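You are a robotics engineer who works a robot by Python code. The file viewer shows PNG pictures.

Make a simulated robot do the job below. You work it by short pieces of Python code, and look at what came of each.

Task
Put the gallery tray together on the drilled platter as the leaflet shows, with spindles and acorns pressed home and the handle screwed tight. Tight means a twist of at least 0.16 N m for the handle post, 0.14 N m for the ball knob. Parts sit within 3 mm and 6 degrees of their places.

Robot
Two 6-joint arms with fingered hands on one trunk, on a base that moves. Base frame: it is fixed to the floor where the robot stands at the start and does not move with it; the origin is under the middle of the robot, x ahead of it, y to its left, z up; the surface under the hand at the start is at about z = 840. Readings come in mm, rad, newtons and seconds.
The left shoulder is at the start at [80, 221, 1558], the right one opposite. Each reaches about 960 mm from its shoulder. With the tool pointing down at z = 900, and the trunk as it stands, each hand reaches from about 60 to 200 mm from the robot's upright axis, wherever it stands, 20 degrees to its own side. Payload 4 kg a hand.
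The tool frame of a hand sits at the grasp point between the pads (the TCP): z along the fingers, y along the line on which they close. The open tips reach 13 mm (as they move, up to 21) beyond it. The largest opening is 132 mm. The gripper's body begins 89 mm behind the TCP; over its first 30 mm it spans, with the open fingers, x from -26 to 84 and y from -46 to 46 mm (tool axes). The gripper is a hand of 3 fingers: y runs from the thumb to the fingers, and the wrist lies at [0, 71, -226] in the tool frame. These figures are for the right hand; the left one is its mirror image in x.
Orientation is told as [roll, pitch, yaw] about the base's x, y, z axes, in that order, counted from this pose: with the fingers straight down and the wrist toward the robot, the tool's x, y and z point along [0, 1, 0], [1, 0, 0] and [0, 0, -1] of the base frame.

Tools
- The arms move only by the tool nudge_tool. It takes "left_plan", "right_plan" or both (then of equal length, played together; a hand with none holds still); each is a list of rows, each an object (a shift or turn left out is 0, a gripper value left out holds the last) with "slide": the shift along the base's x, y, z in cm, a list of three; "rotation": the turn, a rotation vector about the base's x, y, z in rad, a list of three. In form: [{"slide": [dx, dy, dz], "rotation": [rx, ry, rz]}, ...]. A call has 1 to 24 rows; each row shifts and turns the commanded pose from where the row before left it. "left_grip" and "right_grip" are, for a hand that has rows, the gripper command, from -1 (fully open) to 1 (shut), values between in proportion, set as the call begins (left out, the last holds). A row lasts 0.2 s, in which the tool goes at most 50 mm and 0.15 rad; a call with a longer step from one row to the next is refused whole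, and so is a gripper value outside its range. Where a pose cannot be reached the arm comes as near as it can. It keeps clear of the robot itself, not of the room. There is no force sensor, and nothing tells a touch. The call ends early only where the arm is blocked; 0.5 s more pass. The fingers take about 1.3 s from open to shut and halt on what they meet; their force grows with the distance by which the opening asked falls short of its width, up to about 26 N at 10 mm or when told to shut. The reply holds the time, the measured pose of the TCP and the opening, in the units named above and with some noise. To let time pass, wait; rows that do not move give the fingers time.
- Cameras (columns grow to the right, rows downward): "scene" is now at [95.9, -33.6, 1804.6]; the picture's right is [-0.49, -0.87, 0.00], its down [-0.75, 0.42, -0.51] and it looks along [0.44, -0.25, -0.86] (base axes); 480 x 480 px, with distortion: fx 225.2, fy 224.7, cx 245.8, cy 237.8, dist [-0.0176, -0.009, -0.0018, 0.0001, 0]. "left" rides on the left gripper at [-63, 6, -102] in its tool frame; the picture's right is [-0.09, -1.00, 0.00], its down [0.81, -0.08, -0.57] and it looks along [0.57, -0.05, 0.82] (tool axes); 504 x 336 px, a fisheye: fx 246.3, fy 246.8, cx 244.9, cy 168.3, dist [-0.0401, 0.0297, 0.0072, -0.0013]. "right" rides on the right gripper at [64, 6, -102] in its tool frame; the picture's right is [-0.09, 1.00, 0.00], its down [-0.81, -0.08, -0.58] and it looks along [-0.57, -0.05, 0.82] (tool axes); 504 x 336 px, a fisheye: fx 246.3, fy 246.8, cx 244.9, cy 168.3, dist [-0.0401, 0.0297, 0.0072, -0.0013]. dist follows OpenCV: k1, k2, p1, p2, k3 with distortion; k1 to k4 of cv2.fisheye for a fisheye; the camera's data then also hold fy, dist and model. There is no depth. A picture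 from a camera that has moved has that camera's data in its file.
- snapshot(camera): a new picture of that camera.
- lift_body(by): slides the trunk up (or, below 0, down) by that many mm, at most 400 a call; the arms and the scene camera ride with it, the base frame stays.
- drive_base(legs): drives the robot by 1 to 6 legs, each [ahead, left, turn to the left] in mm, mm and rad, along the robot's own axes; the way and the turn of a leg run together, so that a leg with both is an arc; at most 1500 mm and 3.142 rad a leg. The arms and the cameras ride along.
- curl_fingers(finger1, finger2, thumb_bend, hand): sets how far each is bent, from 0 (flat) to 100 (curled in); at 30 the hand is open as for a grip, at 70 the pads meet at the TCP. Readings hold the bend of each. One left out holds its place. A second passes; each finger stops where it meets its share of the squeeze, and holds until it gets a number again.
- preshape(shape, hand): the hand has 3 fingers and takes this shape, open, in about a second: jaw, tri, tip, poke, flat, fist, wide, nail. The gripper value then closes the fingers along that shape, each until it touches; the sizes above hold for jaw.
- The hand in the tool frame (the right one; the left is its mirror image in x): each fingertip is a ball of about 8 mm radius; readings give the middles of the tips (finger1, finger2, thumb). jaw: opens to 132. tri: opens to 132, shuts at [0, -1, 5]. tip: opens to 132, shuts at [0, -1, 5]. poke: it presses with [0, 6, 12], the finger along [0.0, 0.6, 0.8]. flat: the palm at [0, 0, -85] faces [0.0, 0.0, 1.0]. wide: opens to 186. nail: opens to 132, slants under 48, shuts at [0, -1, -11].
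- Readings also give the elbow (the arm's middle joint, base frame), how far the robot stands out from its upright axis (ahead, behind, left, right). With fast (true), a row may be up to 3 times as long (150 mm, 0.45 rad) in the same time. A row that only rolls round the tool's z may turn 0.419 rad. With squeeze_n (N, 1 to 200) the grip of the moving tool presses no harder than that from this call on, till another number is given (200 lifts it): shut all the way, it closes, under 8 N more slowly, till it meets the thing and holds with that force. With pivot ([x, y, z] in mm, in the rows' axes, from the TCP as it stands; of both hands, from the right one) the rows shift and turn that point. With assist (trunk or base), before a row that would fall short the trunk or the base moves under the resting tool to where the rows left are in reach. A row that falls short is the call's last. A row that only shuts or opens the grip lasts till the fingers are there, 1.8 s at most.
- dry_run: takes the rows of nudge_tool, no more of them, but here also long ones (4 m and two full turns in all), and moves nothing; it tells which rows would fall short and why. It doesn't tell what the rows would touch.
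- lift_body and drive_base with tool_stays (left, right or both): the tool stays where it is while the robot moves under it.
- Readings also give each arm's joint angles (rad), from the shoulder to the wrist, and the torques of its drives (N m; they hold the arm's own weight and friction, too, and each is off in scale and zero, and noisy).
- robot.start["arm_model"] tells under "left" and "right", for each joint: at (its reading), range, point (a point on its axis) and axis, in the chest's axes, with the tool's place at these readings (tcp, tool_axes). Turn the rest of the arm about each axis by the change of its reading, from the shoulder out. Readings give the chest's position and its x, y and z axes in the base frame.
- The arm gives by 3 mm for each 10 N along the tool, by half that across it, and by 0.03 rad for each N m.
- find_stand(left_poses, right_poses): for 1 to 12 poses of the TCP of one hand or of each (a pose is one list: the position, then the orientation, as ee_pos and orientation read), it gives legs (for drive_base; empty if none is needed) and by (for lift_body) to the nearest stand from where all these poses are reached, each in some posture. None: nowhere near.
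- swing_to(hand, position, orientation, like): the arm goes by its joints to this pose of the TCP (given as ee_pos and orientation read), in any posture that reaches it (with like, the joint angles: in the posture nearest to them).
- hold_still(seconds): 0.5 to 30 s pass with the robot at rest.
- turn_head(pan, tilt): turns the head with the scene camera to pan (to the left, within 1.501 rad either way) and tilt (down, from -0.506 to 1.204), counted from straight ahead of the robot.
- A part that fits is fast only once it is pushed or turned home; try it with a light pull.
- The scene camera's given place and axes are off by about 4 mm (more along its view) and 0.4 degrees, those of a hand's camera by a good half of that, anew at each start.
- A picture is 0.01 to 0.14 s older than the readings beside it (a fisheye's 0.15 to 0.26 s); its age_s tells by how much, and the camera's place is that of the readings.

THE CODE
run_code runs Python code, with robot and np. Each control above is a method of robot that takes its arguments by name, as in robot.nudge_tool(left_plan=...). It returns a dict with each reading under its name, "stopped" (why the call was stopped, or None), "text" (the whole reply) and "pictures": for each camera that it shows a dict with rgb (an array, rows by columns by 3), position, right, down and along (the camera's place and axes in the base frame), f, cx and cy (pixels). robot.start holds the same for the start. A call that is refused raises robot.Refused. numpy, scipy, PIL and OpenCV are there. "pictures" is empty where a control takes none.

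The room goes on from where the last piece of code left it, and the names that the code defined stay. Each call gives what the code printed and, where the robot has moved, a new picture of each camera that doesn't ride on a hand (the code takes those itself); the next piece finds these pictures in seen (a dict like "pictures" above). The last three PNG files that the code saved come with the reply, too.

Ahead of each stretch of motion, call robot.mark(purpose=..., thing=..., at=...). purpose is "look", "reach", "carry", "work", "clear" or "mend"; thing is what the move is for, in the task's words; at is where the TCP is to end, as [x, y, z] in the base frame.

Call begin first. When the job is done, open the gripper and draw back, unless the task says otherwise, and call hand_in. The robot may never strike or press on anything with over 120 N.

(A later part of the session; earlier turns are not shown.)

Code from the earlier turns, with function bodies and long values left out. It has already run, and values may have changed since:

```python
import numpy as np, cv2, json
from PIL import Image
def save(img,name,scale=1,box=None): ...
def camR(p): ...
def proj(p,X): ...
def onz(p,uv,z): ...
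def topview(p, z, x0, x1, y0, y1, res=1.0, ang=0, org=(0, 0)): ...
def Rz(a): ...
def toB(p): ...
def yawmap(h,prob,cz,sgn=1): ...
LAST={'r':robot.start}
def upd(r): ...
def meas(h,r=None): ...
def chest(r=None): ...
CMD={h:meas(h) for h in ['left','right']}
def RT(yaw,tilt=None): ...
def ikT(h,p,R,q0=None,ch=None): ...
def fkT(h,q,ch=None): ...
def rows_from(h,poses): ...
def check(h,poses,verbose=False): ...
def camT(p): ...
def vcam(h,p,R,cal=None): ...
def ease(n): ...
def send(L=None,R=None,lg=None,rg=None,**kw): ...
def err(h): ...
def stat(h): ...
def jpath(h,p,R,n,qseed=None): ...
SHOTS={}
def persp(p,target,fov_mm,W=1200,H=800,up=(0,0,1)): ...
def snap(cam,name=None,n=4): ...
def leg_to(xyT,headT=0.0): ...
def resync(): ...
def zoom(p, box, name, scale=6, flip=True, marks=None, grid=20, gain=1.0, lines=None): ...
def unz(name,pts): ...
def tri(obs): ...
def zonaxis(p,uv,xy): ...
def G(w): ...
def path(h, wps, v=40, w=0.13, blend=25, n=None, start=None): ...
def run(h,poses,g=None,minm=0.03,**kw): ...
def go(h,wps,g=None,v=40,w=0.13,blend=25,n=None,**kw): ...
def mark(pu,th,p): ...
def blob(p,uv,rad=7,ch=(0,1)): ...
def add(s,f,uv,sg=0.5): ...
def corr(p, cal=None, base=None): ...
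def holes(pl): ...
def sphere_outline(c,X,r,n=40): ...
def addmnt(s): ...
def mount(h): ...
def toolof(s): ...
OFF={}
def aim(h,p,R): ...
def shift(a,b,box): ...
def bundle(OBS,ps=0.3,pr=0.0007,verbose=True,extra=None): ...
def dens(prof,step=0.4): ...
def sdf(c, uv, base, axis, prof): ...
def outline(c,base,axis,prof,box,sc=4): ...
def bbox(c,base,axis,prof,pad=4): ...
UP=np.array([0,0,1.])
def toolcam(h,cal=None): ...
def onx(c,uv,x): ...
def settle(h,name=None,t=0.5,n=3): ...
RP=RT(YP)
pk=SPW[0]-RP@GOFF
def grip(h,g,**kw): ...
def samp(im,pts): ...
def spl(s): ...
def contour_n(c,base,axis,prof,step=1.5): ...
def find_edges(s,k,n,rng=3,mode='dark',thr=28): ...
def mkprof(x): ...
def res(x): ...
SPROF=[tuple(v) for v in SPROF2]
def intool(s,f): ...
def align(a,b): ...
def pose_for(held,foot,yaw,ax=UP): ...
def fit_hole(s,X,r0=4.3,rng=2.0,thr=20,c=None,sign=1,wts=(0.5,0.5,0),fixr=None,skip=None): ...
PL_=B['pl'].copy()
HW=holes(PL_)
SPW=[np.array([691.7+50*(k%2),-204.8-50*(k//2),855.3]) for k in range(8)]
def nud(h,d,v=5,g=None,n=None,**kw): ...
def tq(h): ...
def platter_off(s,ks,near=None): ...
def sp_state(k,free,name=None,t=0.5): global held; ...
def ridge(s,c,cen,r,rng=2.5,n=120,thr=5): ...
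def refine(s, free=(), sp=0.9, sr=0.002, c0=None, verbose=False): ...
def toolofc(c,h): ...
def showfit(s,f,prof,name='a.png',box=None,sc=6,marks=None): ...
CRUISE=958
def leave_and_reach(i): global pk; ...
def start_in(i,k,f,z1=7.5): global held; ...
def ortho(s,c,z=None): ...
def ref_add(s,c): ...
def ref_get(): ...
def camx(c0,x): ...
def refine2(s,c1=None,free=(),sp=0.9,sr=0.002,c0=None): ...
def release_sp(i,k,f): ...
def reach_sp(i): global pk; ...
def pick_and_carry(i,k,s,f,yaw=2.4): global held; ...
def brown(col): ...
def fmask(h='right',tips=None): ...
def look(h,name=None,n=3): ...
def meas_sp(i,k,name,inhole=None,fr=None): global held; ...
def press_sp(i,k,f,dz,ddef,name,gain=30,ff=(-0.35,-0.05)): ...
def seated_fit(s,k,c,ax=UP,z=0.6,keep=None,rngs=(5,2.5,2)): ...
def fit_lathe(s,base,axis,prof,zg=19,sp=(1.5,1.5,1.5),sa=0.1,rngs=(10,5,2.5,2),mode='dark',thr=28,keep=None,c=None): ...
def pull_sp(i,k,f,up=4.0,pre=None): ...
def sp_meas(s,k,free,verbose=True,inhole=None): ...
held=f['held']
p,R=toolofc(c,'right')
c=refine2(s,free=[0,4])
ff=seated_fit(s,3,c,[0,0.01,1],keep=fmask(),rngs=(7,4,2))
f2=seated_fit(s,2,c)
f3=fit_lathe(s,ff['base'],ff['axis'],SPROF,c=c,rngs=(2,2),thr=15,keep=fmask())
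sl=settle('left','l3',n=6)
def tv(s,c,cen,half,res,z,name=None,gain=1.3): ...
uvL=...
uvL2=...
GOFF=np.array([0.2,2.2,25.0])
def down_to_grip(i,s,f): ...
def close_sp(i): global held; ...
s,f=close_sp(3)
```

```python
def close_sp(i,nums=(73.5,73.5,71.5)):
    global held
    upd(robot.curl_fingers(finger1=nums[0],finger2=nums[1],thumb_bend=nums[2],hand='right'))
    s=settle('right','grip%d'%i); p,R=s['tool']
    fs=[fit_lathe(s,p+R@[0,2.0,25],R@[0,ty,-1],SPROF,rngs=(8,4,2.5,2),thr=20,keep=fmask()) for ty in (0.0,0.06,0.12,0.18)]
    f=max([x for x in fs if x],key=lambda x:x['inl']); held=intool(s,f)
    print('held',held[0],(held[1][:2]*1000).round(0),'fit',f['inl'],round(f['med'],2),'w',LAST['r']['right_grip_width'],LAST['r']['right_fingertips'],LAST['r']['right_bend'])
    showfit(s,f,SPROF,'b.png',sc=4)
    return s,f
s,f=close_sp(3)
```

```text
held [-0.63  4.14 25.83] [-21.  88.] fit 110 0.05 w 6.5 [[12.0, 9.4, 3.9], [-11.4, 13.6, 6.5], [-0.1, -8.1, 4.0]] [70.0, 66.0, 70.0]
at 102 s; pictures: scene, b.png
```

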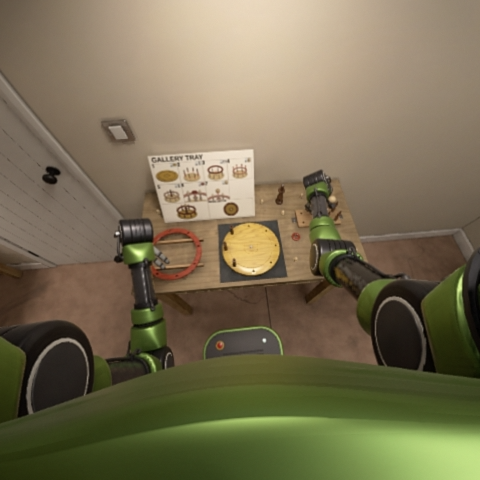

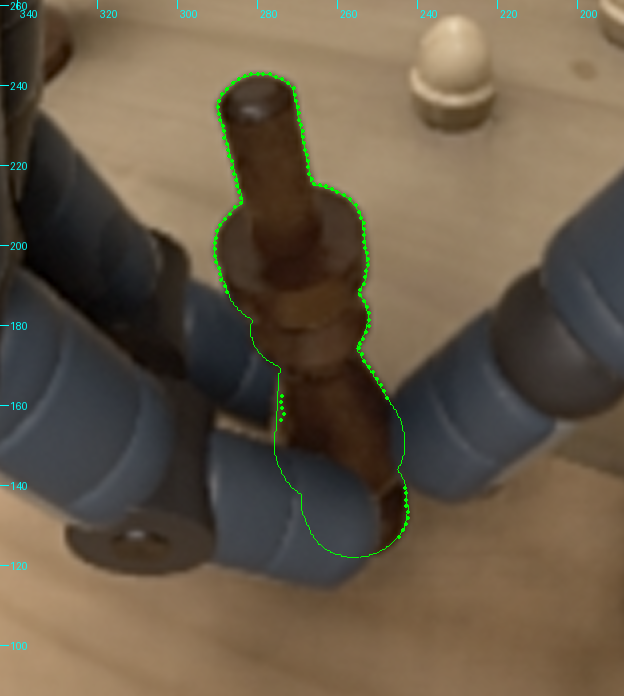

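```python
def carry_sp(i,k,f,yaw=2.4,h=16.5):
    assert f['inl']>70 and 4<LAST['r']['right_grip_width']<14 and np.abs(held[1][:2]).max()<0.2
    tp,tR=pose_for(held,HW[k]+[0,0,h],yaw); p0,Rc0=CMD['right']
    mark('carry','spindle',tp-[0,0,h])
    OFF['right']=(np.array([-0.2,-0.6,-0.6]),np.array([-0.003,-0.001,0.003])); a,Ra=aim('right',tp,tR)
    up=path('right',[(p0+f['axis']*16,Rc0)],v=8,n=3)
    P2=path('right',[([p0[0]-3,p0[1]+8,950],Rc0),([a[0],a[1],950],Ra),(a,Ra)],v=42,blend=18,start=up[-1])
    run('right',up+P2)
    return meas_sp(i,k,'hov',False)
def centre_sp(i,k,f,h=13.3):
    # bring the tenon over the hole, 2 mm above the platter
    p,R=f['tool']; dR=align(f['axis'],[0,0.003,1]); p0,Rc0=CMD['right']; t1=HW[k]+[0.1,0,h]-dR@R@f['held'][0]
    mark('work','spindle',t1-[0,0,h])
    go('right',[(p0+t1-p,dR@Rc0)],v=3,w=0.03,n=2)
    return meas_sp(i,k,'cen',False)
def enter_sp(i,k,f,z1=6.3):
    tip=f['d']-f['axis']*10.3; nud('right',[-tip[0]-0.1,-tip[1]+0.2,z1-f['d'][2]],n=3)
    return meas_sp(i,k,'in',None,f['free'])
s,f=carry_sp(3,0,f,2.35)
s,f=centre_sp(3,0,f)
```

```text
foot-hole [ 1.41 -0.86 16.51] [ 1.41 -0.86 16.51] axis [16. -0.] | off [ 1.75 -1.84  0.23] [-2.  0.  3.] | held [-0.5   4.66 26.7 ] [-32.  79.] fit 89 0.09 | (array([ 2.1 , -0.05, -0.22]), array([ 0.3, -0.8,  0.7]), 45857, 0.76)
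    [-1.63 16.5   6.53 -0.54  0.33  0.02] [[11.7, 6.8, 3.6], [-12.0, 14.9, 5.7], [-0.1, -8.1, 4.0]]
foot-hole [ 0.92  0.81 12.62] [ 0.92  0.81 12.62] axis [-8. -5.] | off [ 2.07 -1.46 -0.41] [1. 1. 4.] | held [-1.12  4.55 26.77] [-22.  81.] fit 95 0.06 | (array([ 1.95, -0.08,  0.62]), array([ 0.6, -0.3, -0.6]), 45237, 0.75)
    [ 0.04 16.54  6.58 -0.43  0.21 -0.07] [[11.7, 6.8, 3.6], [-12.0, 14.9, 5.7], [-0.1, -8.1, 4.0]]
at 108 s; pictures: scene, a.png
```

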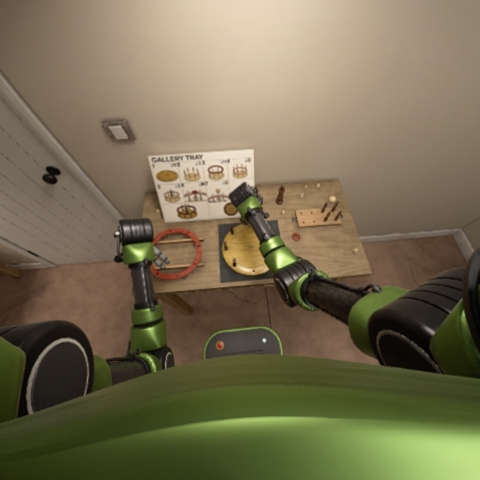

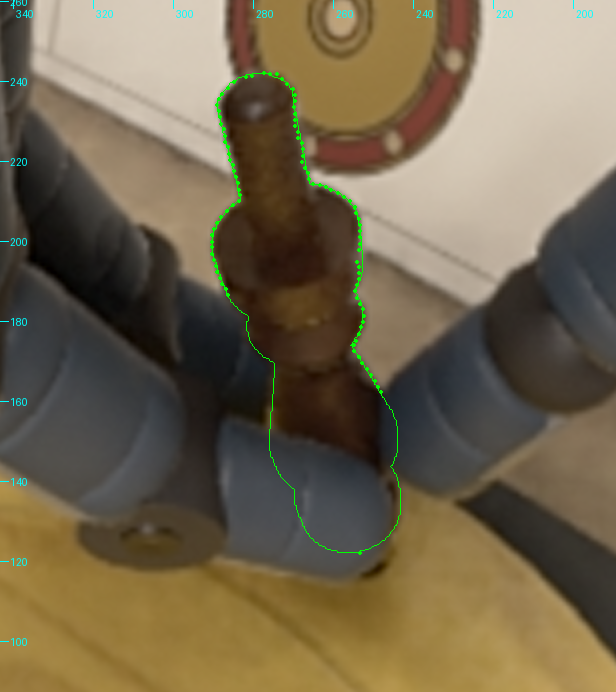

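```python
PSH=np.array([1.6,-0.1,0.0])   # world -> platter frame: shift x, y and turn
def toplat(c):
    Bm=Rz(PSH[2]); cen=np.r_[PL_[:2],0]; M=Bm@camR(c); q=dict(c)
    q.update(position=Bm@(c['position']-cen)+cen+[PSH[0],PSH[1],0],right=M[:,0],down=M[:,1],along=M[:,2]); return q
_refine2=refine2
def refine2(s,c1=None,free=(),sp=1.0,sr=0.002,c0=None,learn=True):
    c0=c0 or toplat(corr(s)); c=_refine2(s,c1,free,sp,sr,c0)
    if learn and 'learned' not in s and len(c['info'])==5 and c['info'][3]>0.6:
        s['learned']=1; cen=np.r_[PL_[:2],0]; dth=c['info'][1][2]/1000
        d=c['position']-(Rz(dth)@(c0['position']-cen)+cen); PSH[:]+=0.25*np.array([d[0],d[1],dth])
    return c
s,f=enter_sp(3,0,f)
assert f['d'][2]<9.6
s,f=press_sp(3,0,f,9,4,'pa',ff=(-0.35,-0.05))
```

```text
foot-hole [ 0.1  -0.33  9.28] [ 0.1  -0.33  9.28] axis [-24.  37.] | off [ 2.12 -1.1   2.52] [-3.  1.  3.] | held [-0.76  3.88 26.64] [-38. 120.] fit 83 0.08 | (array([-0.35,  1.85, -1.84]), array([ 0.8, -0.1, -0.1]), 44960, 0.73)
    [-1.35 13.84  5.41  0.06  0.28  0.13] [[11.7, 6.8, 3.6], [-12.0, 14.9, 5.7], [-0.4, -8.6, 4.1]]
foot-hole [ 0.68 -0.13  5.05] [ 1.03 -0.5   5.06] axis [42. -7.] | off [ 4.18 -0.47  6.35] [-2. -3.  4.] | held [-0.7   5.11 25.79] [-58.  40.] fit 95 0.08 | (array([ 0.65, -0.23, -0.12]), array([ 0.6,  0.1, -0.3]), 43841, 0.72)
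    [-2.59  9.98  2.28  0.85 -0.18  0.09] [[12.2, 6.1, 2.2], [-12.3, 15.0, 4.5], [-0.4, -8.5, 5.3]]
at 111 s; pictures: scene, a.png
```

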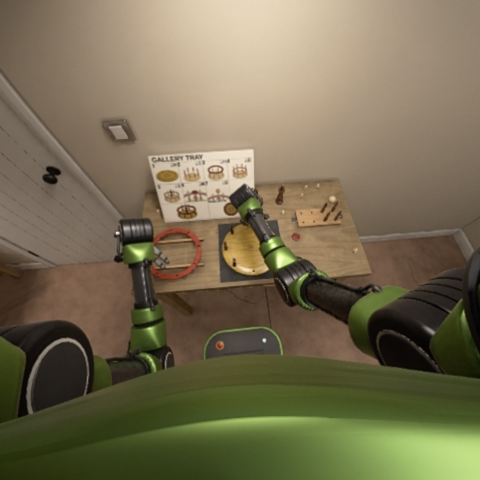

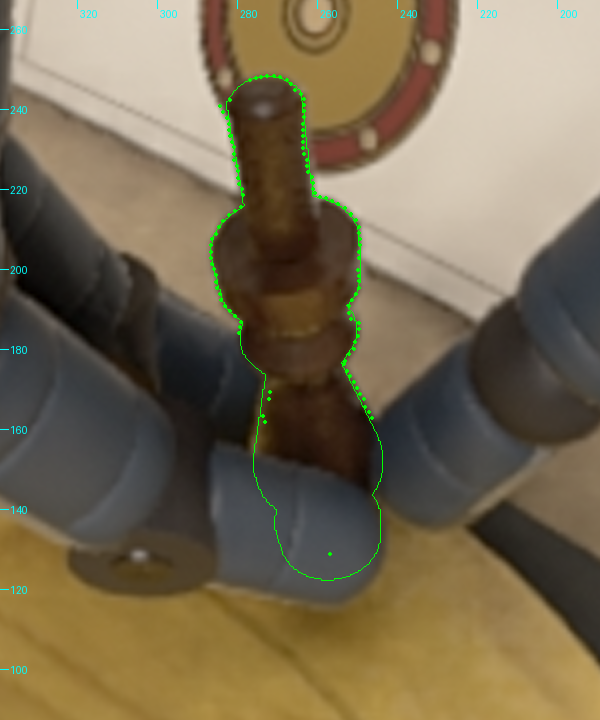

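```python
s,f=press_sp(3,0,f,9.5,5,'pb',ff=(-0.35,-0.15))
```

```text
foot-hole [0.19 0.02 0.69] [-0.64 -1.11 -0.01] axis [-5.  5.] | off [ 4.81 -0.86  4.23] [-0. -6.  4.] | held [-2.94  5.05 18.57] [-35.  80.] fit 122 0.09 | (array([ 1.35,  0.3 , -0.85]), array([ 0.3, -0.2, -1.2]), 41246, 0.66)
    [-1.51  9.68  3.3   0.54 -0.36 -0.05] [[11.7, 2.2, 0.8], [-11.8, 15.9, 6.2], [-0.2, -8.4, 5.8]]
at 113 s; pictures: scene, a.png
```

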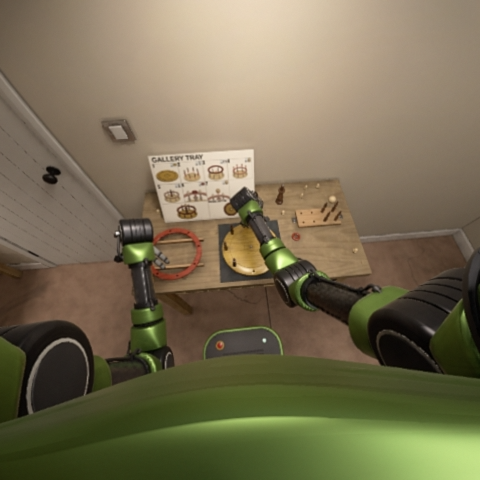

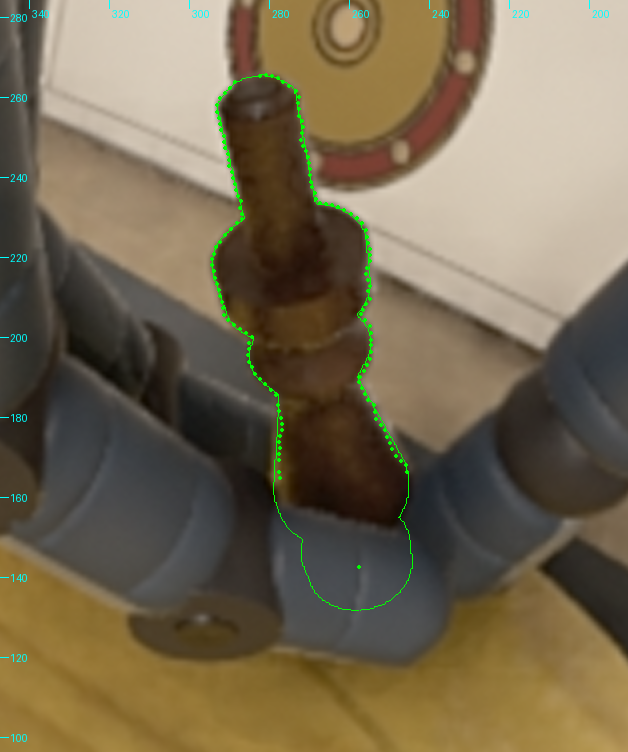

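```python
s,f=pull_sp(3,0,f,up=3.5)
if f['d'][2]<1.6: s,f=release_sp(3,0,f); ff=seated_fit(s,0,f['c'],f['axis']); print('seated',(ff['axis'][:2]*1000).round(0),ff['med'],PSH)
```

```text
foot-hole [ 0.27 -0.01  1.59] [ 0.44 -0.29  1.53] axis [-9.  5.] | off [ 2.45 -1.38 -2.35] [-3.  2.  1.] | held [-2.73  5.2  19.24] [-25.  88.] fit 112 0.1 | (array([ 0.53, -1.58, -2.17]), array([-0.8,  0.4, -1.3]), 41526, 0.66)
    [-0.63 18.15  8.02 -0.62  0.19 -0.01] [[11.7, 2.2, 0.8], [-11.9, 17.7, 6.5], [-0.2, -8.4, 5.8]]
foot-hole [ 0.47 -0.19  0.6 ] [ 0.32 -0.48  1.12] axis [13. 17.] | off [ 2.73 -0.55 -0.6 ] [-1.  3.  4.] | held [-1.9   4.29 21.91] [-50.  82.] fit 155 0.09 | (array([-0.88,  0.92,  0.7 ]), array([ 1.4,  0.9, -0.3]), 40021, 0.65)
seated [13. 17.] 0.08773657110015395 [ 1.97  0.27 -0.  ]
at 116 s; pictures: scene, a.png
```

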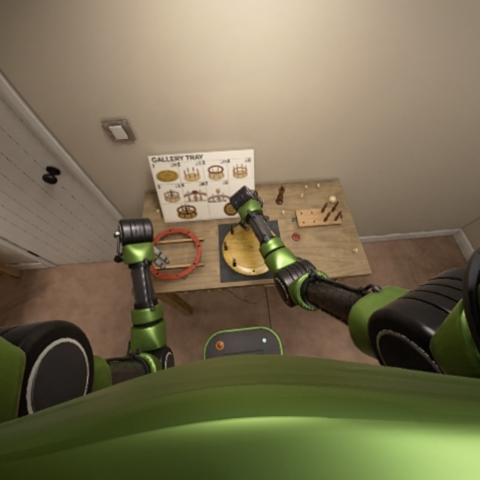

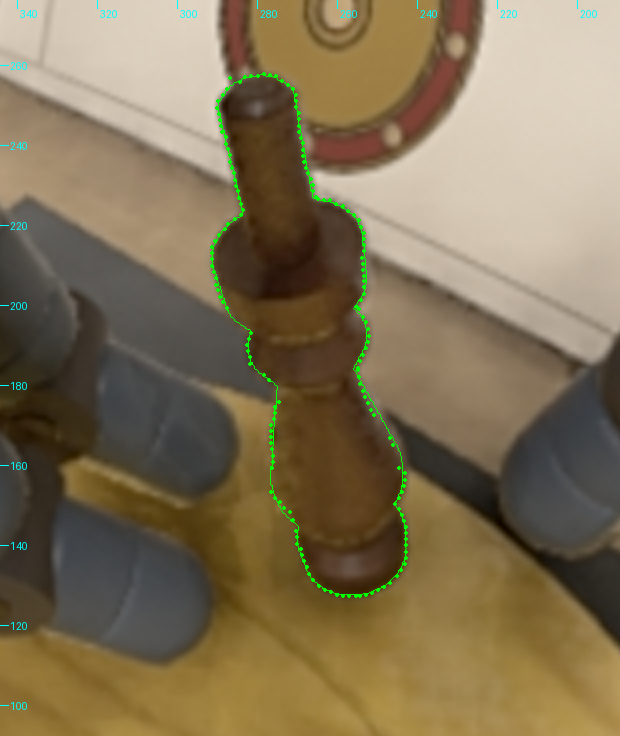

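```python
PLACED=[2,1,3,0]; GOFF=np.array([0.7,3.6,26.0])
def carry_sp(i,k,f,yaw=2.4,h=16.5):
    assert f['inl']>70 and 4<LAST['r']['right_grip_width']<14 and np.abs(held[1][:2]).max()<0.22
    tp,tR=pose_for(held,HW[k]+[-PSH[0],-PSH[1],h],yaw); p0,Rc0=CMD['right']
    mark('carry','spindle',tp-[0,0,h])
    OFF['right']=(np.array([-0.2,-0.9,-0.3]),np.array([-0.003,-0.001,0.003])); a,Ra=aim('right',tp,tR)
    up=path('right',[(p0+f['axis']*16,Rc0)],v=8,n=3)
    P2=path('right',[([p0[0]-3,p0[1]+8,950],Rc0),([a[0],a[1],950],Ra),(a,Ra)],v=42,blend=18,start=up[-1])
    run('right',up+P2)
    return meas_sp(i,k,'hov',False)
s,f=reach_sp(4); s,f=down_to_grip(4,s,f); s,f=close_sp(4,(70,71,75))
s,f=carry_sp(4,4,f,2.45)
s,f=centre_sp(4,4,f)
```

```text
seen at [-0.52  0.58 -0.68] in tool [ 0.79  5.18 46.12] fit 124 0.07 OFF [ 0.54 -2.46 -2.3 ] [-0.  4.  2.]
before closing [ 1.34  2.99 26.56] 153
held [ 1.59  4.42 26.94] [ 10. 154.] fit 93 0.05 w 11.3 [[11.9, 15.6, 8.3], [-12.3, 13.0, 6.2], [-0.1, -6.9, 4.6]] [64.0, 67.0, 70.0]
foot-hole [-0.65  0.16 16.63] [-0.65  0.16 16.63] axis [21. 58.] | off [ 0.93  0.72 -0.15] [-1. -1. -0.] | held [ 2.46  3.47 26.84] [-49. 176.] fit 22 0.25 | (array([-1.16, -0.18, -0.56]), array([-0.8, -0.4,  2.1]), 66885, 0.74)
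    [ 0.12  7.49  6.83 -0.36  0.13 -0.07] [[12.6, 8.7, 7.0], [-12.4, 5.6, 4.5], [0.4, 3.3, -0.2]]
foot-hole [ 1.18 -0.88 12.38] [ 1.18 -0.88 12.38] axis [-16.  10.] | off [ 1.64 -0.04 -1.08] [-4. -3. -1.] | held [ 2.29  3.21 26.76] [-44. 188.] fit 22 0.21 | (array([-0.64, -0.59, -0.35]), array([-1.9, -0. ,  1.5]), 66999, 0.67)
    [-0.95  5.61  7.78 -0.36  0.13 -0.06] [[12.6, 8.7, 7.0], [-12.4, 5.6, 4.5], [0.4, 3.3, -0.2]]
at 131 s; pictures: scene, b.png, a.png
```

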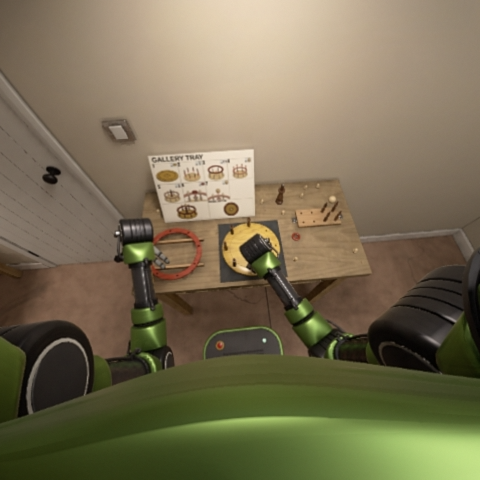

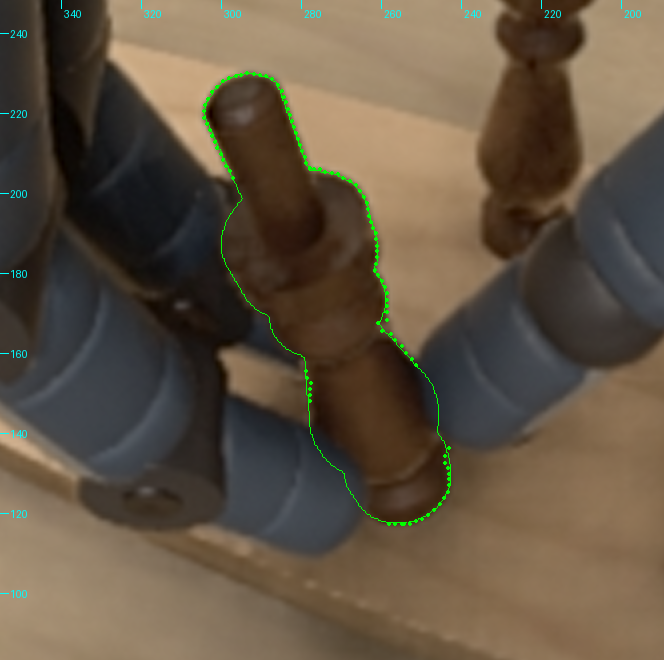

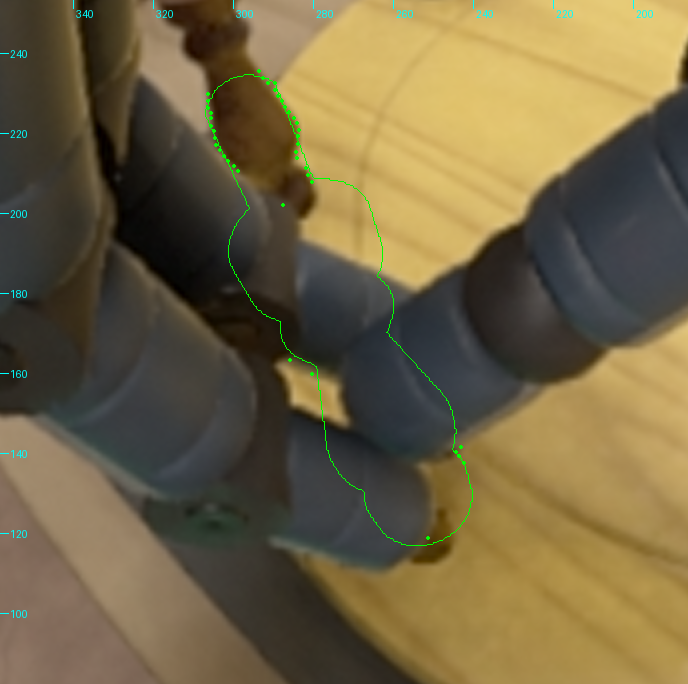

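```python
sc=snap('scene','scene3',8)
save(topview(sc,860,400,980,-480,250,0.5),'t1.png')
zoom(SHOTS['hov4'],(0,0,504,336),'b.png',3,grid=50)
```

```text
at 131 s; pictures: t1.png, b.png
```

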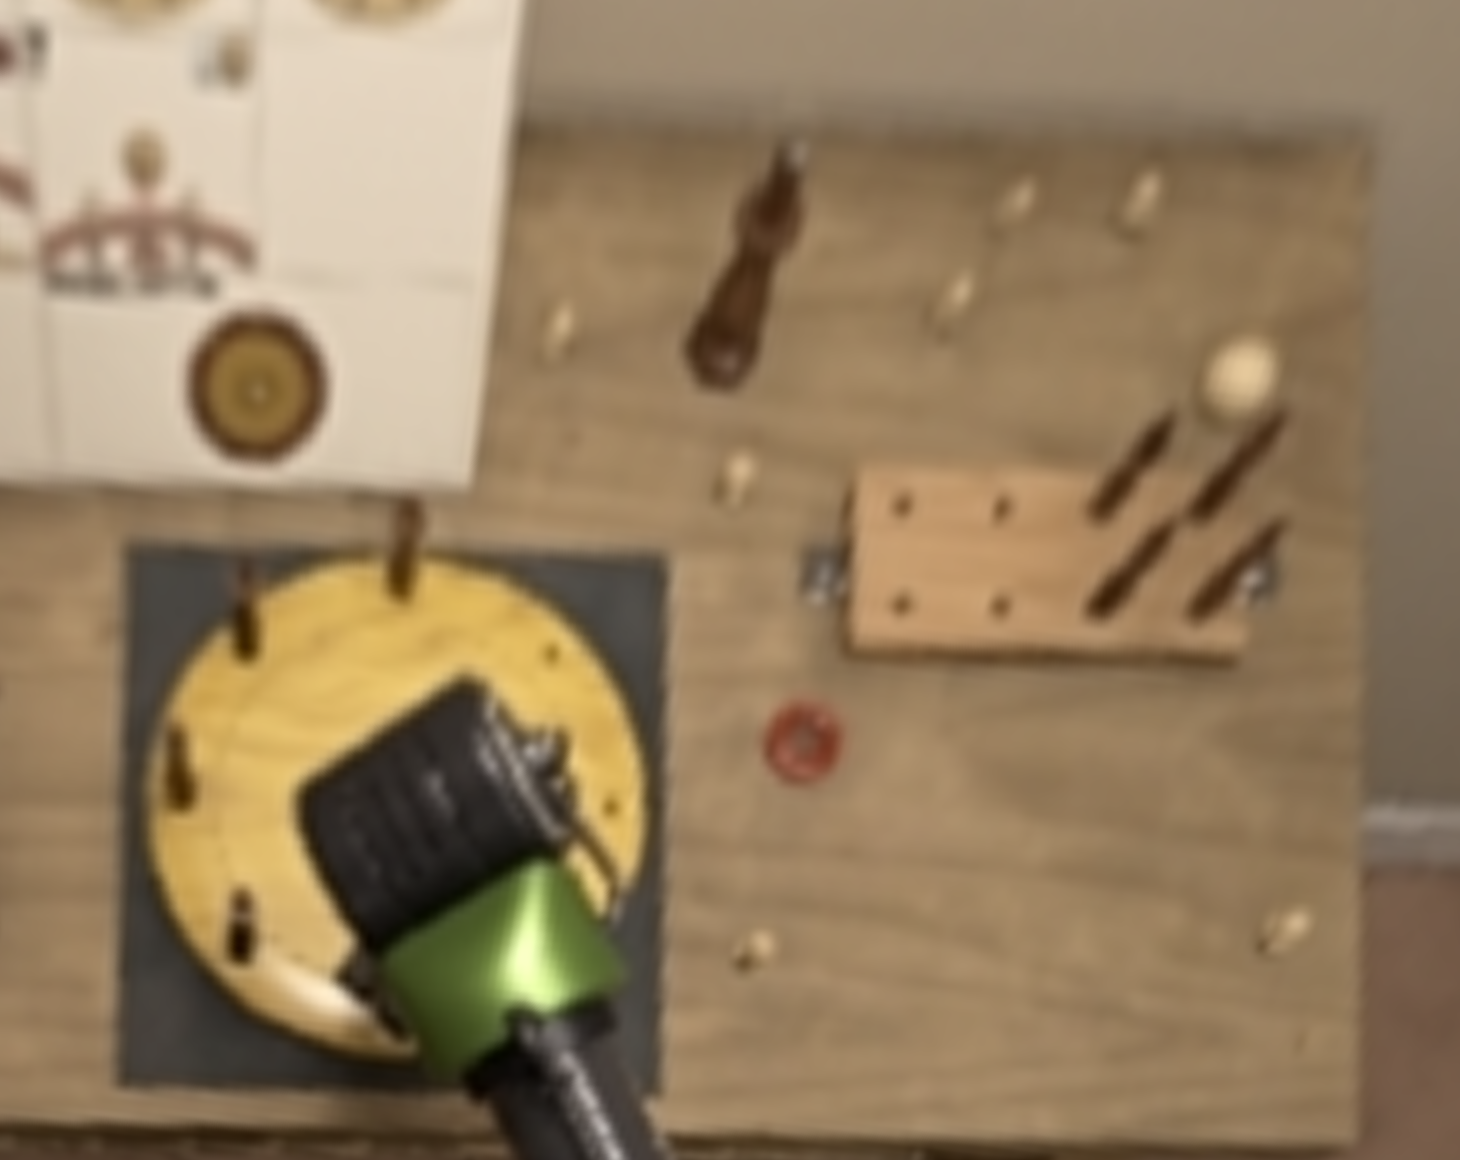

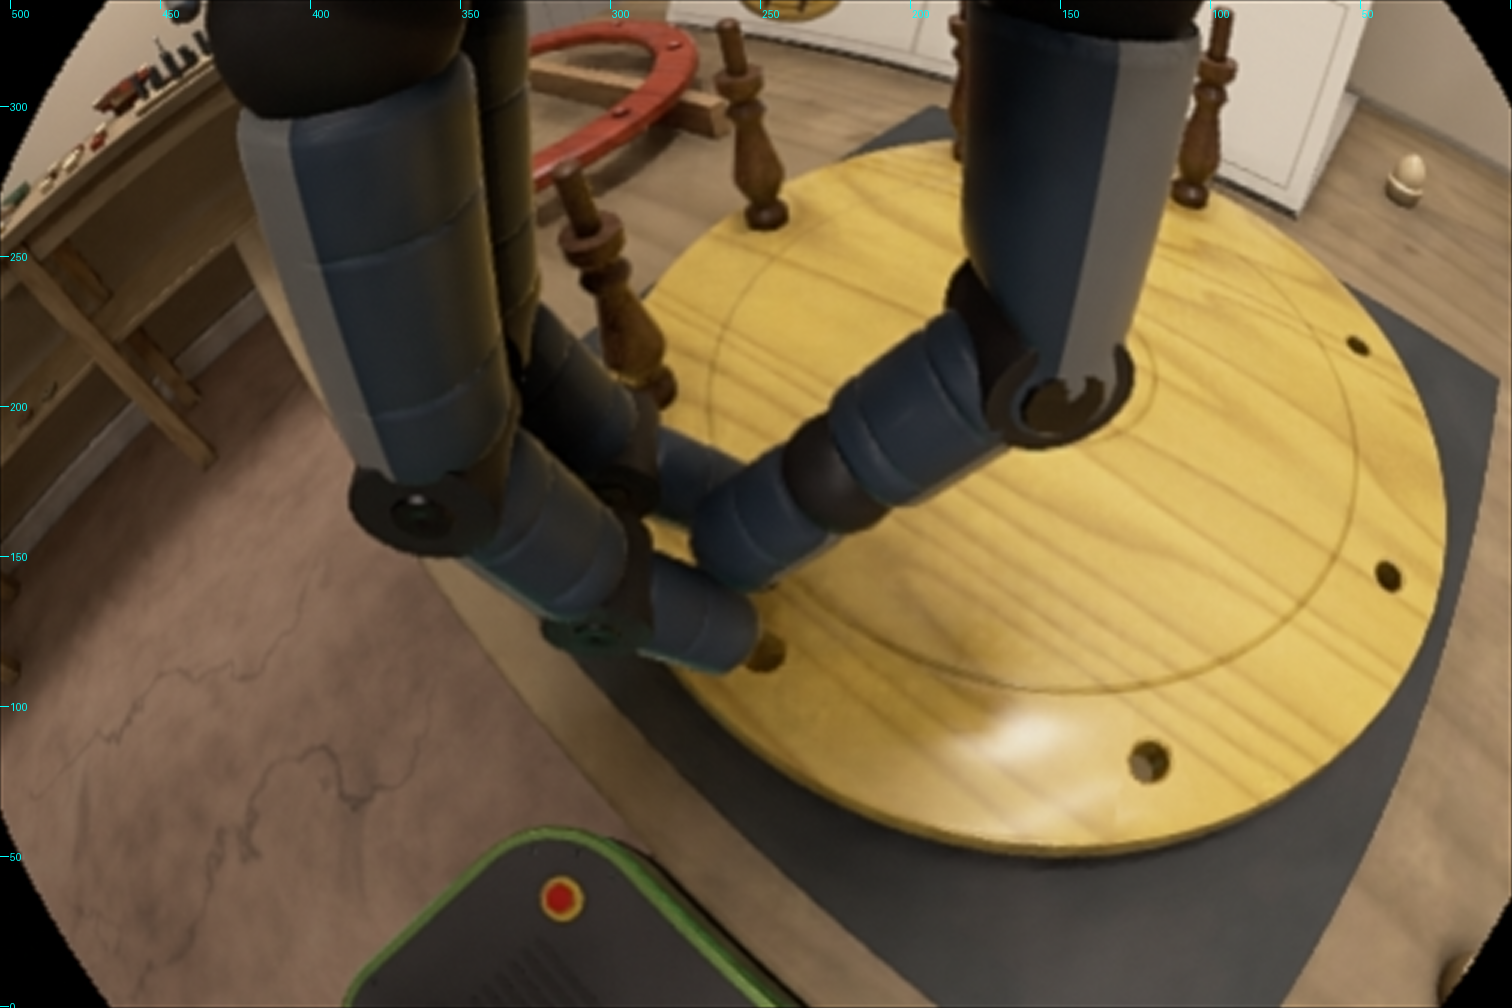

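```python
sh=SHOTS['hov4']; c=refine2(sh,free=[5,6,7]); ref_add(sh,c)
for j in (3,2,0):
    p2=seated_fit(sh,j,c); p3=fit_lathe(sh,p2['base'],p2['axis'],SPROF,zg=0,sp=(0.15,0.15,2),rngs=(2,2),c=c,thr=15); print(j,(p2['axis'][:2]*1000).round(0),p2['inl'],p3['base']-HW[j],(p3['axis'][:2]*1000).round(0))
GOFF=np.array([0.6,2.8,24.2])
def close_sp(i):
    global held
    grip('right',1.0)
    s=settle('right','grip%d'%i); p,R=s['tool']
    fs=[fit_lathe(s,p+R@[0,2.0,25],R@[0,ty,-1],SPROF,rngs=(8,4,2.5,2),thr=20,keep=fmask()) for ty in (0.0,0.06,0.12)]
    f=max([x for x in fs if x],key=lambda x:x['inl']); held=intool(s,f)
    print('held',held[0],(held[1][:2]*1000).round(0),'fit',f['inl'],round(f['med'],2),'w',LAST['r']['right_grip_width'],LAST['r']['right_fingertips'],LAST['r']['right_bend'])
    showfit(s,f,SPROF,'b.png',sc=4)
    return s,f
def carry_sp(i,k,f,yaw=2.4,h=16.5):
    assert f['inl']>70 and 4<LAST['r']['right_grip_width']<14 and np.abs(held[1][:2]).max()<0.2
    tp,tR=pose_for(held,HW[k]+[-PSH[0],-PSH[1],h],yaw); p0,Rc0=CMD['right']
    mark('carry','spindle',tp-[0,0,h])
    OFF['right']=(np.array([-0.2,-0.7,-0.3]),np.array([-0.003,-0.001,0.003])); a,Ra=aim('right',tp,tR)
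    go('right',[(p0+f['axis']*18,Rc0)],v=8,n=3)
    assert LAST['r']['right_grip_width']>4,('lost',LAST['r']['right_fingertips'])
    go('right',[([p0[0]-3,p0[1]+8,950],Rc0),([a[0],a[1],950],Ra),(a,Ra)],v=42,blend=18)
    s,f=meas_sp(i,k,'hov',False); assert f['inl']>60
    return s,f
def reach_sp(i,purpose='reach'):
    global pk
    pk=SPW[i]-RP@GOFF; p0,Rc0=CMD['right']; OFF['right']=(np.array([0.7,-1.0,-0.8]),np.array([-0.003,0.002,0.002]))
    mark(purpose,'spindle',pk)
    a,Ra=aim('right',pk,RP)
    go('right',[([p0[0],p0[1],CRUISE+12],Rc0),([a[0],a[1],CRUISE+12],Ra),(a+[0,0,22],Ra)],v=42,blend=22,g=G(29))
    s=settle('right','pre%d'%i); p,R=s['tool']
    f=fit_lathe(s,SPW[i],UP,SPROF,sa=0.05,sp=(2,2,2),rngs=(8,4,2)); it=intool(s,f)
    print('seen at',f['base']-SPW[i],(f['axis'][:2]*1000).round(0),'in tool',it[0],'fit',f['inl'],round(f['med'],2),'OFF',OFF['right'][0],(OFF['right'][1]*1000).round(0))
    showfit(s,f,SPROF,sc=4)
    assert f['inl']>80 and np.linalg.norm(f['base']-SPW[i])<4
    return s,f
s,f=reach_sp(4,'mend'); s,f=down_to_grip(4,s,f); s,f=close_sp(4)
```

```text
3 [ 5. -3.] 96 [-0.03  0.16  0.62] [ 5. -6.]
2 [ 8. 15.] 98 [0.14 0.06 0.62] [ 6. 12.]
0 [17. 11.] 69 [ 0.31 -0.27  0.54] [21. 15.]
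seen at [-0.47  1.32 -0.95] [2. 4.] in tool [ 2.16  3.56 48.23] fit 123 0.06 OFF [2.   0.27 0.27] [-1.  3.  3.]
before closing [-1.38  2.78 23.97] 171
held [ 0.13  3.5  22.33] [-52.  -7.] fit 122 0.05 w 11.6 [[12.0, 9.2, 4.1], [-11.4, 12.3, 5.5], [-0.1, -12.0, 2.4]] [70.0, 68.0, 66.0]
at 140 s; pictures: scene, a.png, b.png
```

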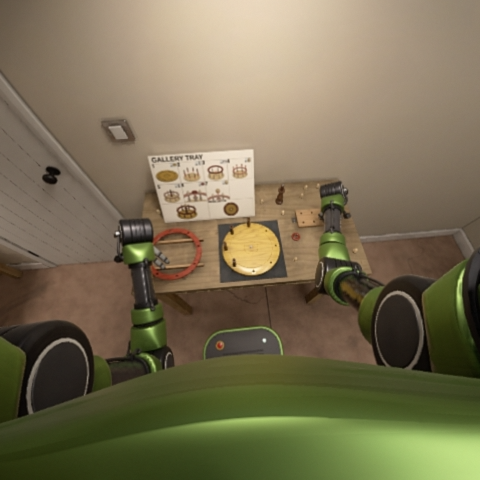

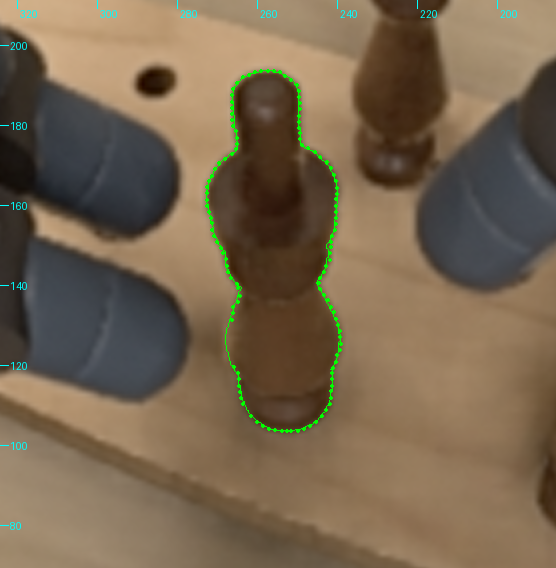

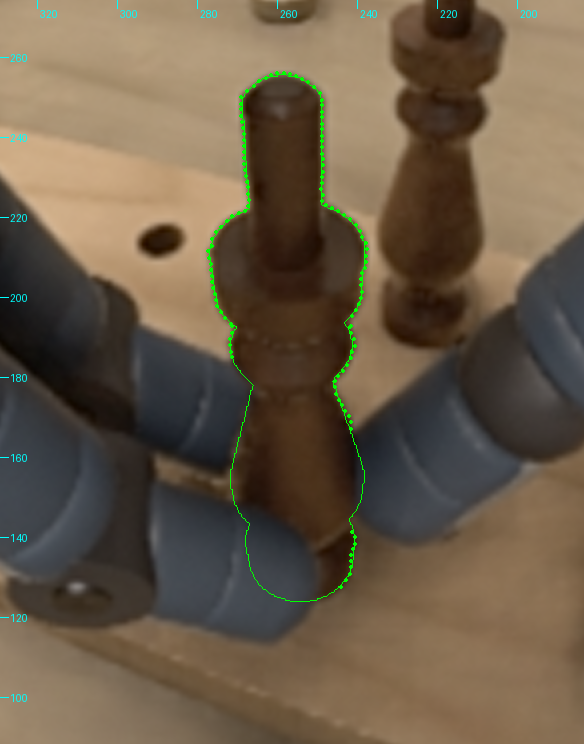

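```python
s,f=carry_sp(4,4,f,2.45)
s,f=centre_sp(4,4,f)
```

```text
foot-hole [ 1.57  1.42 15.31] [ 1.57  1.42 15.31] axis [ 14. -13.] | off [ 2.94  0.52 -1.45] [0. 2. 2.] | held [-0.08  3.73 22.4 ] [-51. -21.] fit 126 0.06 | (array([-0.31, -0.04, -0.06]), array([-1. ,  0.6,  0.9]), 63094, 0.86)
    [-0.74  5.49  6.95 -0.55  0.23 -0.02] [[12.0, 9.2, 4.1], [-11.7, 10.9, 4.2], [-0.1, -12.0, 2.4]]
foot-hole [-0.87  1.03 13.23] [-0.87  1.03 13.23] axis [ 2. -8.] | off [ 1.93  1.46 -1.62] [-1.  3.  2.] | held [-0.23  3.77 22.3 ] [-42. -30.] fit 135 0.05 | (array([ 0.29, -0.7 ,  0.08]), array([-1. ,  0.7, -0.3]), 62748, 0.86)
    [-0.66  5.05  5.86 -0.69  0.18  0.05] [[12.0, 9.2, 4.1], [-11.7, 10.9, 4.2], [-0.1, -12.0, 2.4]]
at 147 s; pictures: scene, a.png
```

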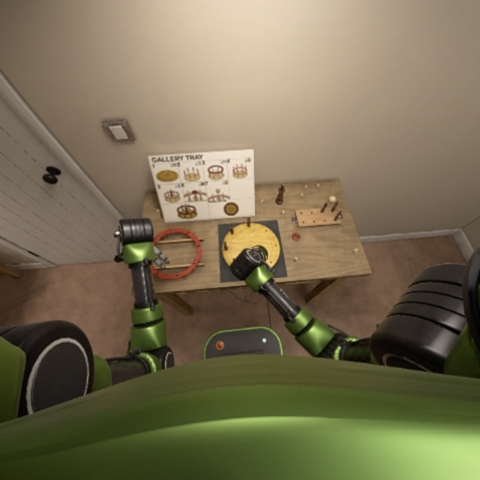

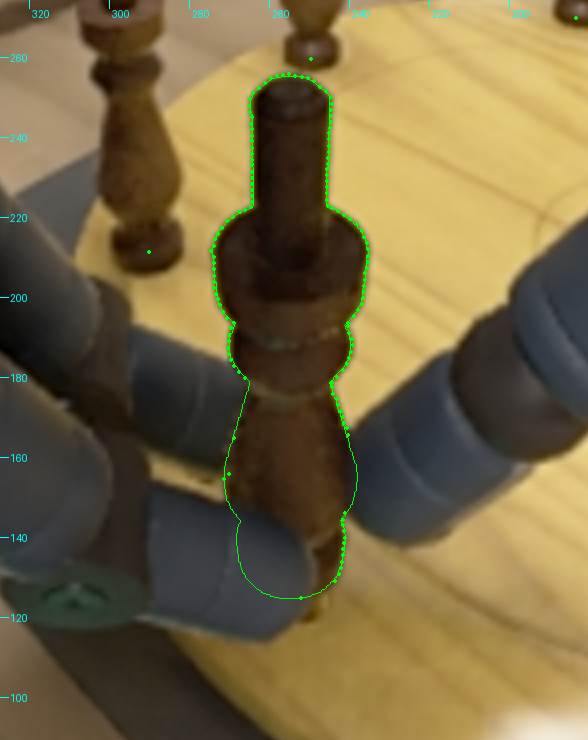

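```python
def enter_sp(i,k,f,z1=6.0):
    tip=f['d']-f['axis']*10.3; nud('right',[-0.7*tip[0],-0.7*tip[1]+0.1,z1-f['d'][2]],n=3)
    return meas_sp(i,k,'in',None,f['free'])
s,f=enter_sp(4,4,f)
assert f['d'][2]<9.8
s,f=press_sp(4,4,f,8.5,4,'pa',ff=(-0.3,-0.1),gain=25)
```

```text
foot-hole [0.   0.29 8.92] [0.   0.29 8.92] axis [ -2. -25.] | off [1.94 1.04 1.1 ] [0. 1. 1.] | held [-0.6   3.81 22.12] [-28. -39.] fit 126 0.06 | (array([-0.03,  0.21, -0.48]), array([-0.1,  1.3,  0.7]), 63331, 0.84)
    [-0.27  3.31  5.51 -0.32 -0.04 -0.03] [[12.0, 8.4, 4.0], [-11.7, 10.9, 4.2], [-0.1, -12.0, 2.4]]
foot-hole [-0.17 -0.15  5.81] [-0.37  0.05  5.48] axis [-25. -51.] | off [2.48 0.23 5.38] [ 3. -3.  1.] | held [-0.89  3.52 21.03] [  2. -40.] fit 119 0.06 | (array([-0.48, -0.35, -1.12]), array([-0.7,  1.3,  0.2]), 63637, 0.85)
    [-0.89  0.17  2.56  0.58 -0.28 -0.18] [[12.0, 8.4, 4.0], [-11.7, 10.9, 4.2], [-0.1, -12.0, 2.4]]
at 150 s; pictures: scene, a.png
```

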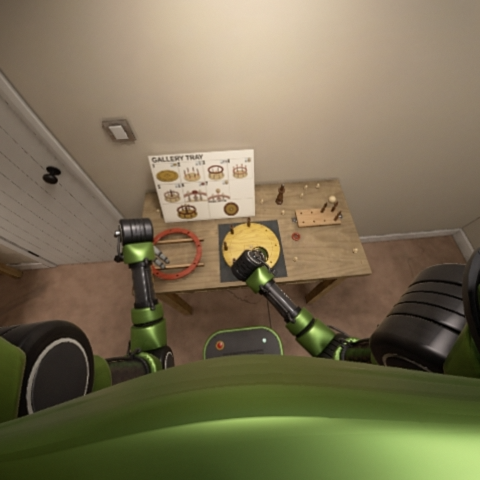

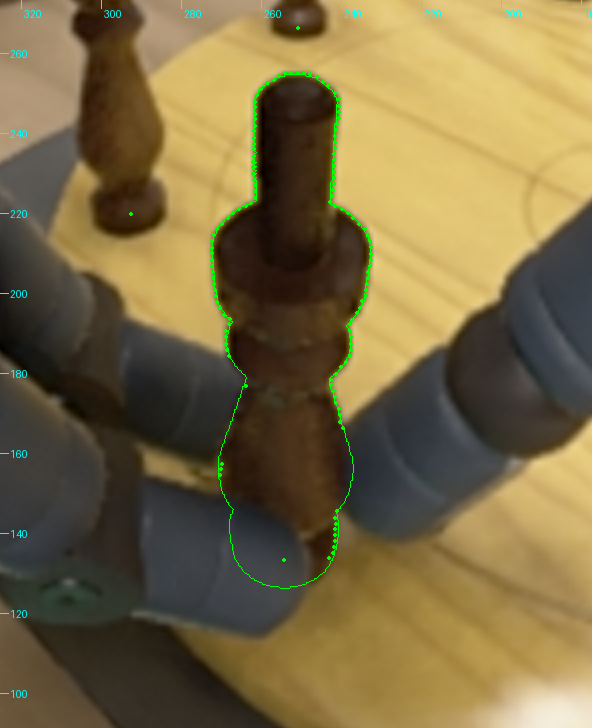

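```python
s,f=press_sp(4,4,f,8.5,3.5,'pb',ff=(-0.15,0.0),gain=30)
```

```text
foot-hole [-0.1   0.27  0.59] [0.01 0.83 0.78] axis [-26.  -3.] | off [ 2.43 -0.08  7.4 ] [ 1. -3.  1.] | held [-0.23  3.01 19.74] [-34.  -9.] fit 127 0.06 | (array([ 0.03, -0.29,  0.04]), array([-0.6,  2.2,  0.7]), 64052, 0.84)
    [-1.02 -0.55  0.27  1.28 -0.08 -0.09] [[11.4, 8.0, 3.7], [-12.1, 11.0, 3.8], [-0.1, -12.0, 2.4]]
at 151 s; pictures: scene, a.png
```

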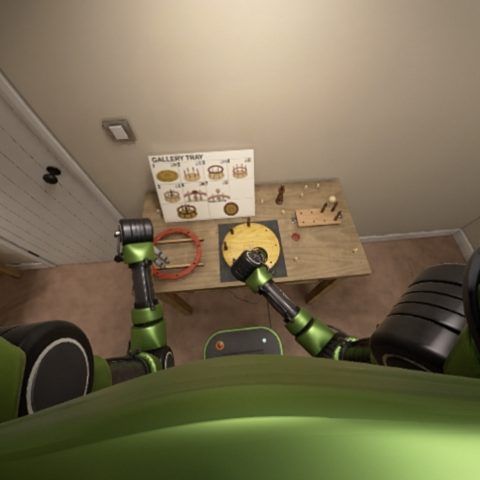

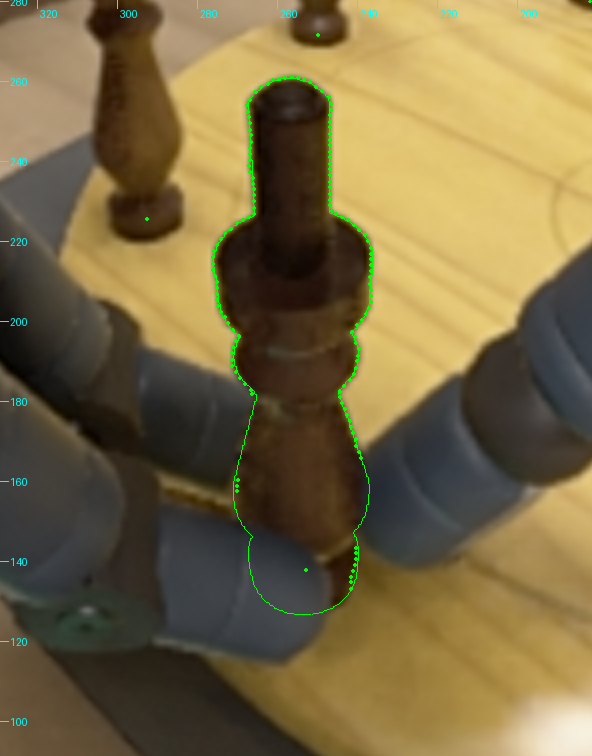

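```python
def finish_sp(i,k,f,extra=1.5):
    pre=np.r_[-(f['axis'][:2]-[0,0.003])*45,-extra]
    s,f=pull_sp(i,k,f,up=3.2,pre=pre)
    assert f['d'][2]<1.7,'came up'
    s,f=release_sp(i,k,f); ff=seated_fit(s,k,f['c'],f['axis']); print('seated',(ff['axis'][:2]*1000).round(0),round(ff['med'],2),PSH*[1,1,1000])
    PLACED.append(k); return s,f
s,f=finish_sp(4,4,f)
```

```text
foot-hole [-0.17  0.25  0.81] [-0.62  0.15  1.1 ] axis [-38.   7.] | off [ 1.16  1.08 -2.96] [-1.  2. -1.] | held [-0.58  3.05 21.4 ] [-30.   9.] fit 124 0.07 | (array([-0.3 ,  0.29, -1.55]), array([ 1.2,  0.9, -1.8]), 64827, 0.85)
    [-0.76  5.88  8.56 -0.58 -0.12 -0.18] [[11.8, 8.4, 4.5], [-12.1, 11.0, 3.8], [-0.1, -12.0, 2.4]]
foot-hole [-0.33  0.45  0.41] [-0.65  0.29  0.92] axis [-16.  12.] | off [ 0.79  1.37 -0.95] [-1.  4. -1.] | held [-0.55  2.87 23.81] [-46.  -3.] fit 181 0.07 | (array([ 0.34,  0.08, -0.35]), array([ 1.1, -0.1, -1.8]), 66071, 0.83)
  placed 3 [-0.21  0.13  0.81] [ 3. -5.] 116 0.12
seated [-17.  11.] 0.06 [ 1.37 -0.06 -0.25]
at 155 s; pictures: scene, a.png
```

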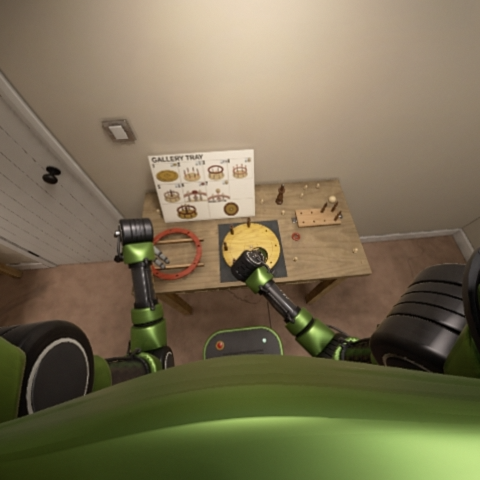

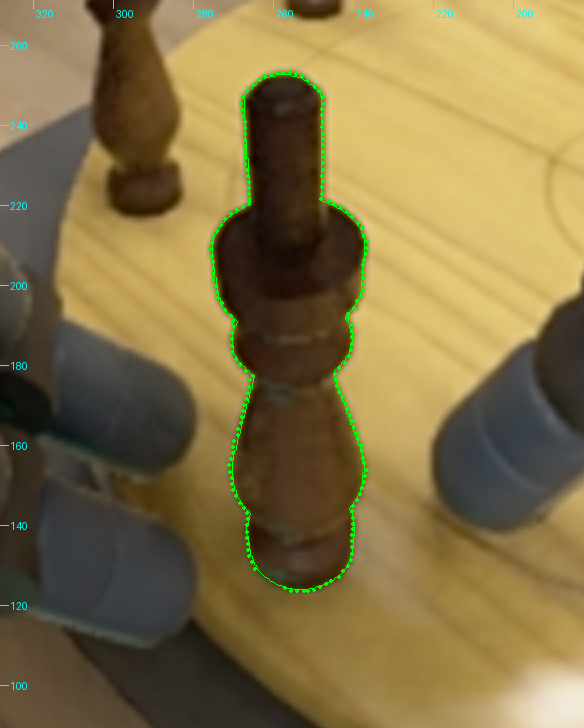

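```python
GOFF=np.array([0.5,3.0,23.8])
def down_to_grip(i,s,f):
    R=s['tool'][1]; d=R@((intool(s,f)[0]-GOFF)*[0.65,0.7,1]); p0,Rc0=CMD['right']
    go('right',[(p0+[d[0],d[1],-7],Rc0),(p0+d,Rc0)],v=10,blend=3)
    s=settle('right','at%d'%i); f=fit_lathe(s,SPW[i],UP,SPROF,sa=0.01,sp=(2,2,2),rngs=(6,3,2)); it=intool(s,f)[0]
    print('before closing',it,f['inl'])
    e=it-GOFF
    if abs(e[0])>1.0 or abs(e[1])>1.5 or e[2]>1.2:
        nud('right',s['tool'][1]@e*0.8,n=1)
    return s,f
def centre_sp(i,k,f,h=13.3):
    p,R=f['tool']; dR=align(f['axis'],[0,0.003,1]); p0,Rc0=CMD['right']; t1=HW[k]+[0.1+0.25*f['d'][0],0.25*f['d'][1],h]-dR@R@f['held'][0]
    mark('work','spindle',t1-[0,0,h])
    go('right',[(p0+t1-p,dR@Rc0)],v=3,w=0.03,n=2)
    s,f=meas_sp(i,k,'cen',False); assert f['inl']>60
    return s,f
s,f=reach_sp(5); s,f=down_to_grip(5,s,f); s,f=close_sp(5)
s,f=carry_sp(5,7,f,2.3)
s,f=centre_sp(5,7,f)
```

```text
seen at [ 0.18  0.22 -0.05] [0. 3.] in tool [ 1.81  4.11 45.34] fit 120 0.08 OFF [ 2.47 -1.37 -1.32] [2. 0. 1.]
before closing [-0.1   1.8  24.53] 170
held [-0.22  2.67 22.88] [-80. 106.] fit 124 0.05 w 8.8 [[12.6, 8.1, 4.5], [-12.0, 14.2, 5.0], [0.5, -10.5, 2.9]] [70.0, 67.0, 67.0]
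foot-hole [ 0.62  1.99 15.67] [ 0.62  1.99 15.67] axis [-22.  11.] | off [ 1.02  0.97 -1.09] [-0. -2.  0.] | held [-0.88  2.33 22.95] [-73. 130.] fit 110 0.05 | (array([ 0.49,  0.36, -1.03]), array([-0.7, -0.2, -1. ]), 65259, 0.64)
    [-0.84 13.2   7.32 -0.44  0.37  0.01] [[12.4, 7.0, 4.5], [-12.0, 14.2, 5.0], [0.4, -10.4, 3.3]]
foot-hole [ 0.9  -0.66 12.82] [ 0.9  -0.66 12.82] axis [2. 4.] | off [ 1.64 -0.3  -1.43] [ 1. -4.  1.] | held [-0.93  2.38 23.11] [-77. 129.] fit 118 0.07 | (array([ 0.24,  1.31, -0.83]), array([ 0.1, -0.4, -1. ]), 66467, 0.63)
    [-0.82 13.36  8.62 -0.45  0.27  0.04] [[12.4, 7.0, 4.5], [-12.0, 14.2, 5.0], [0.4, -10.4, 3.3]]
at 170 s; pictures: scene, b.png, a.png
```

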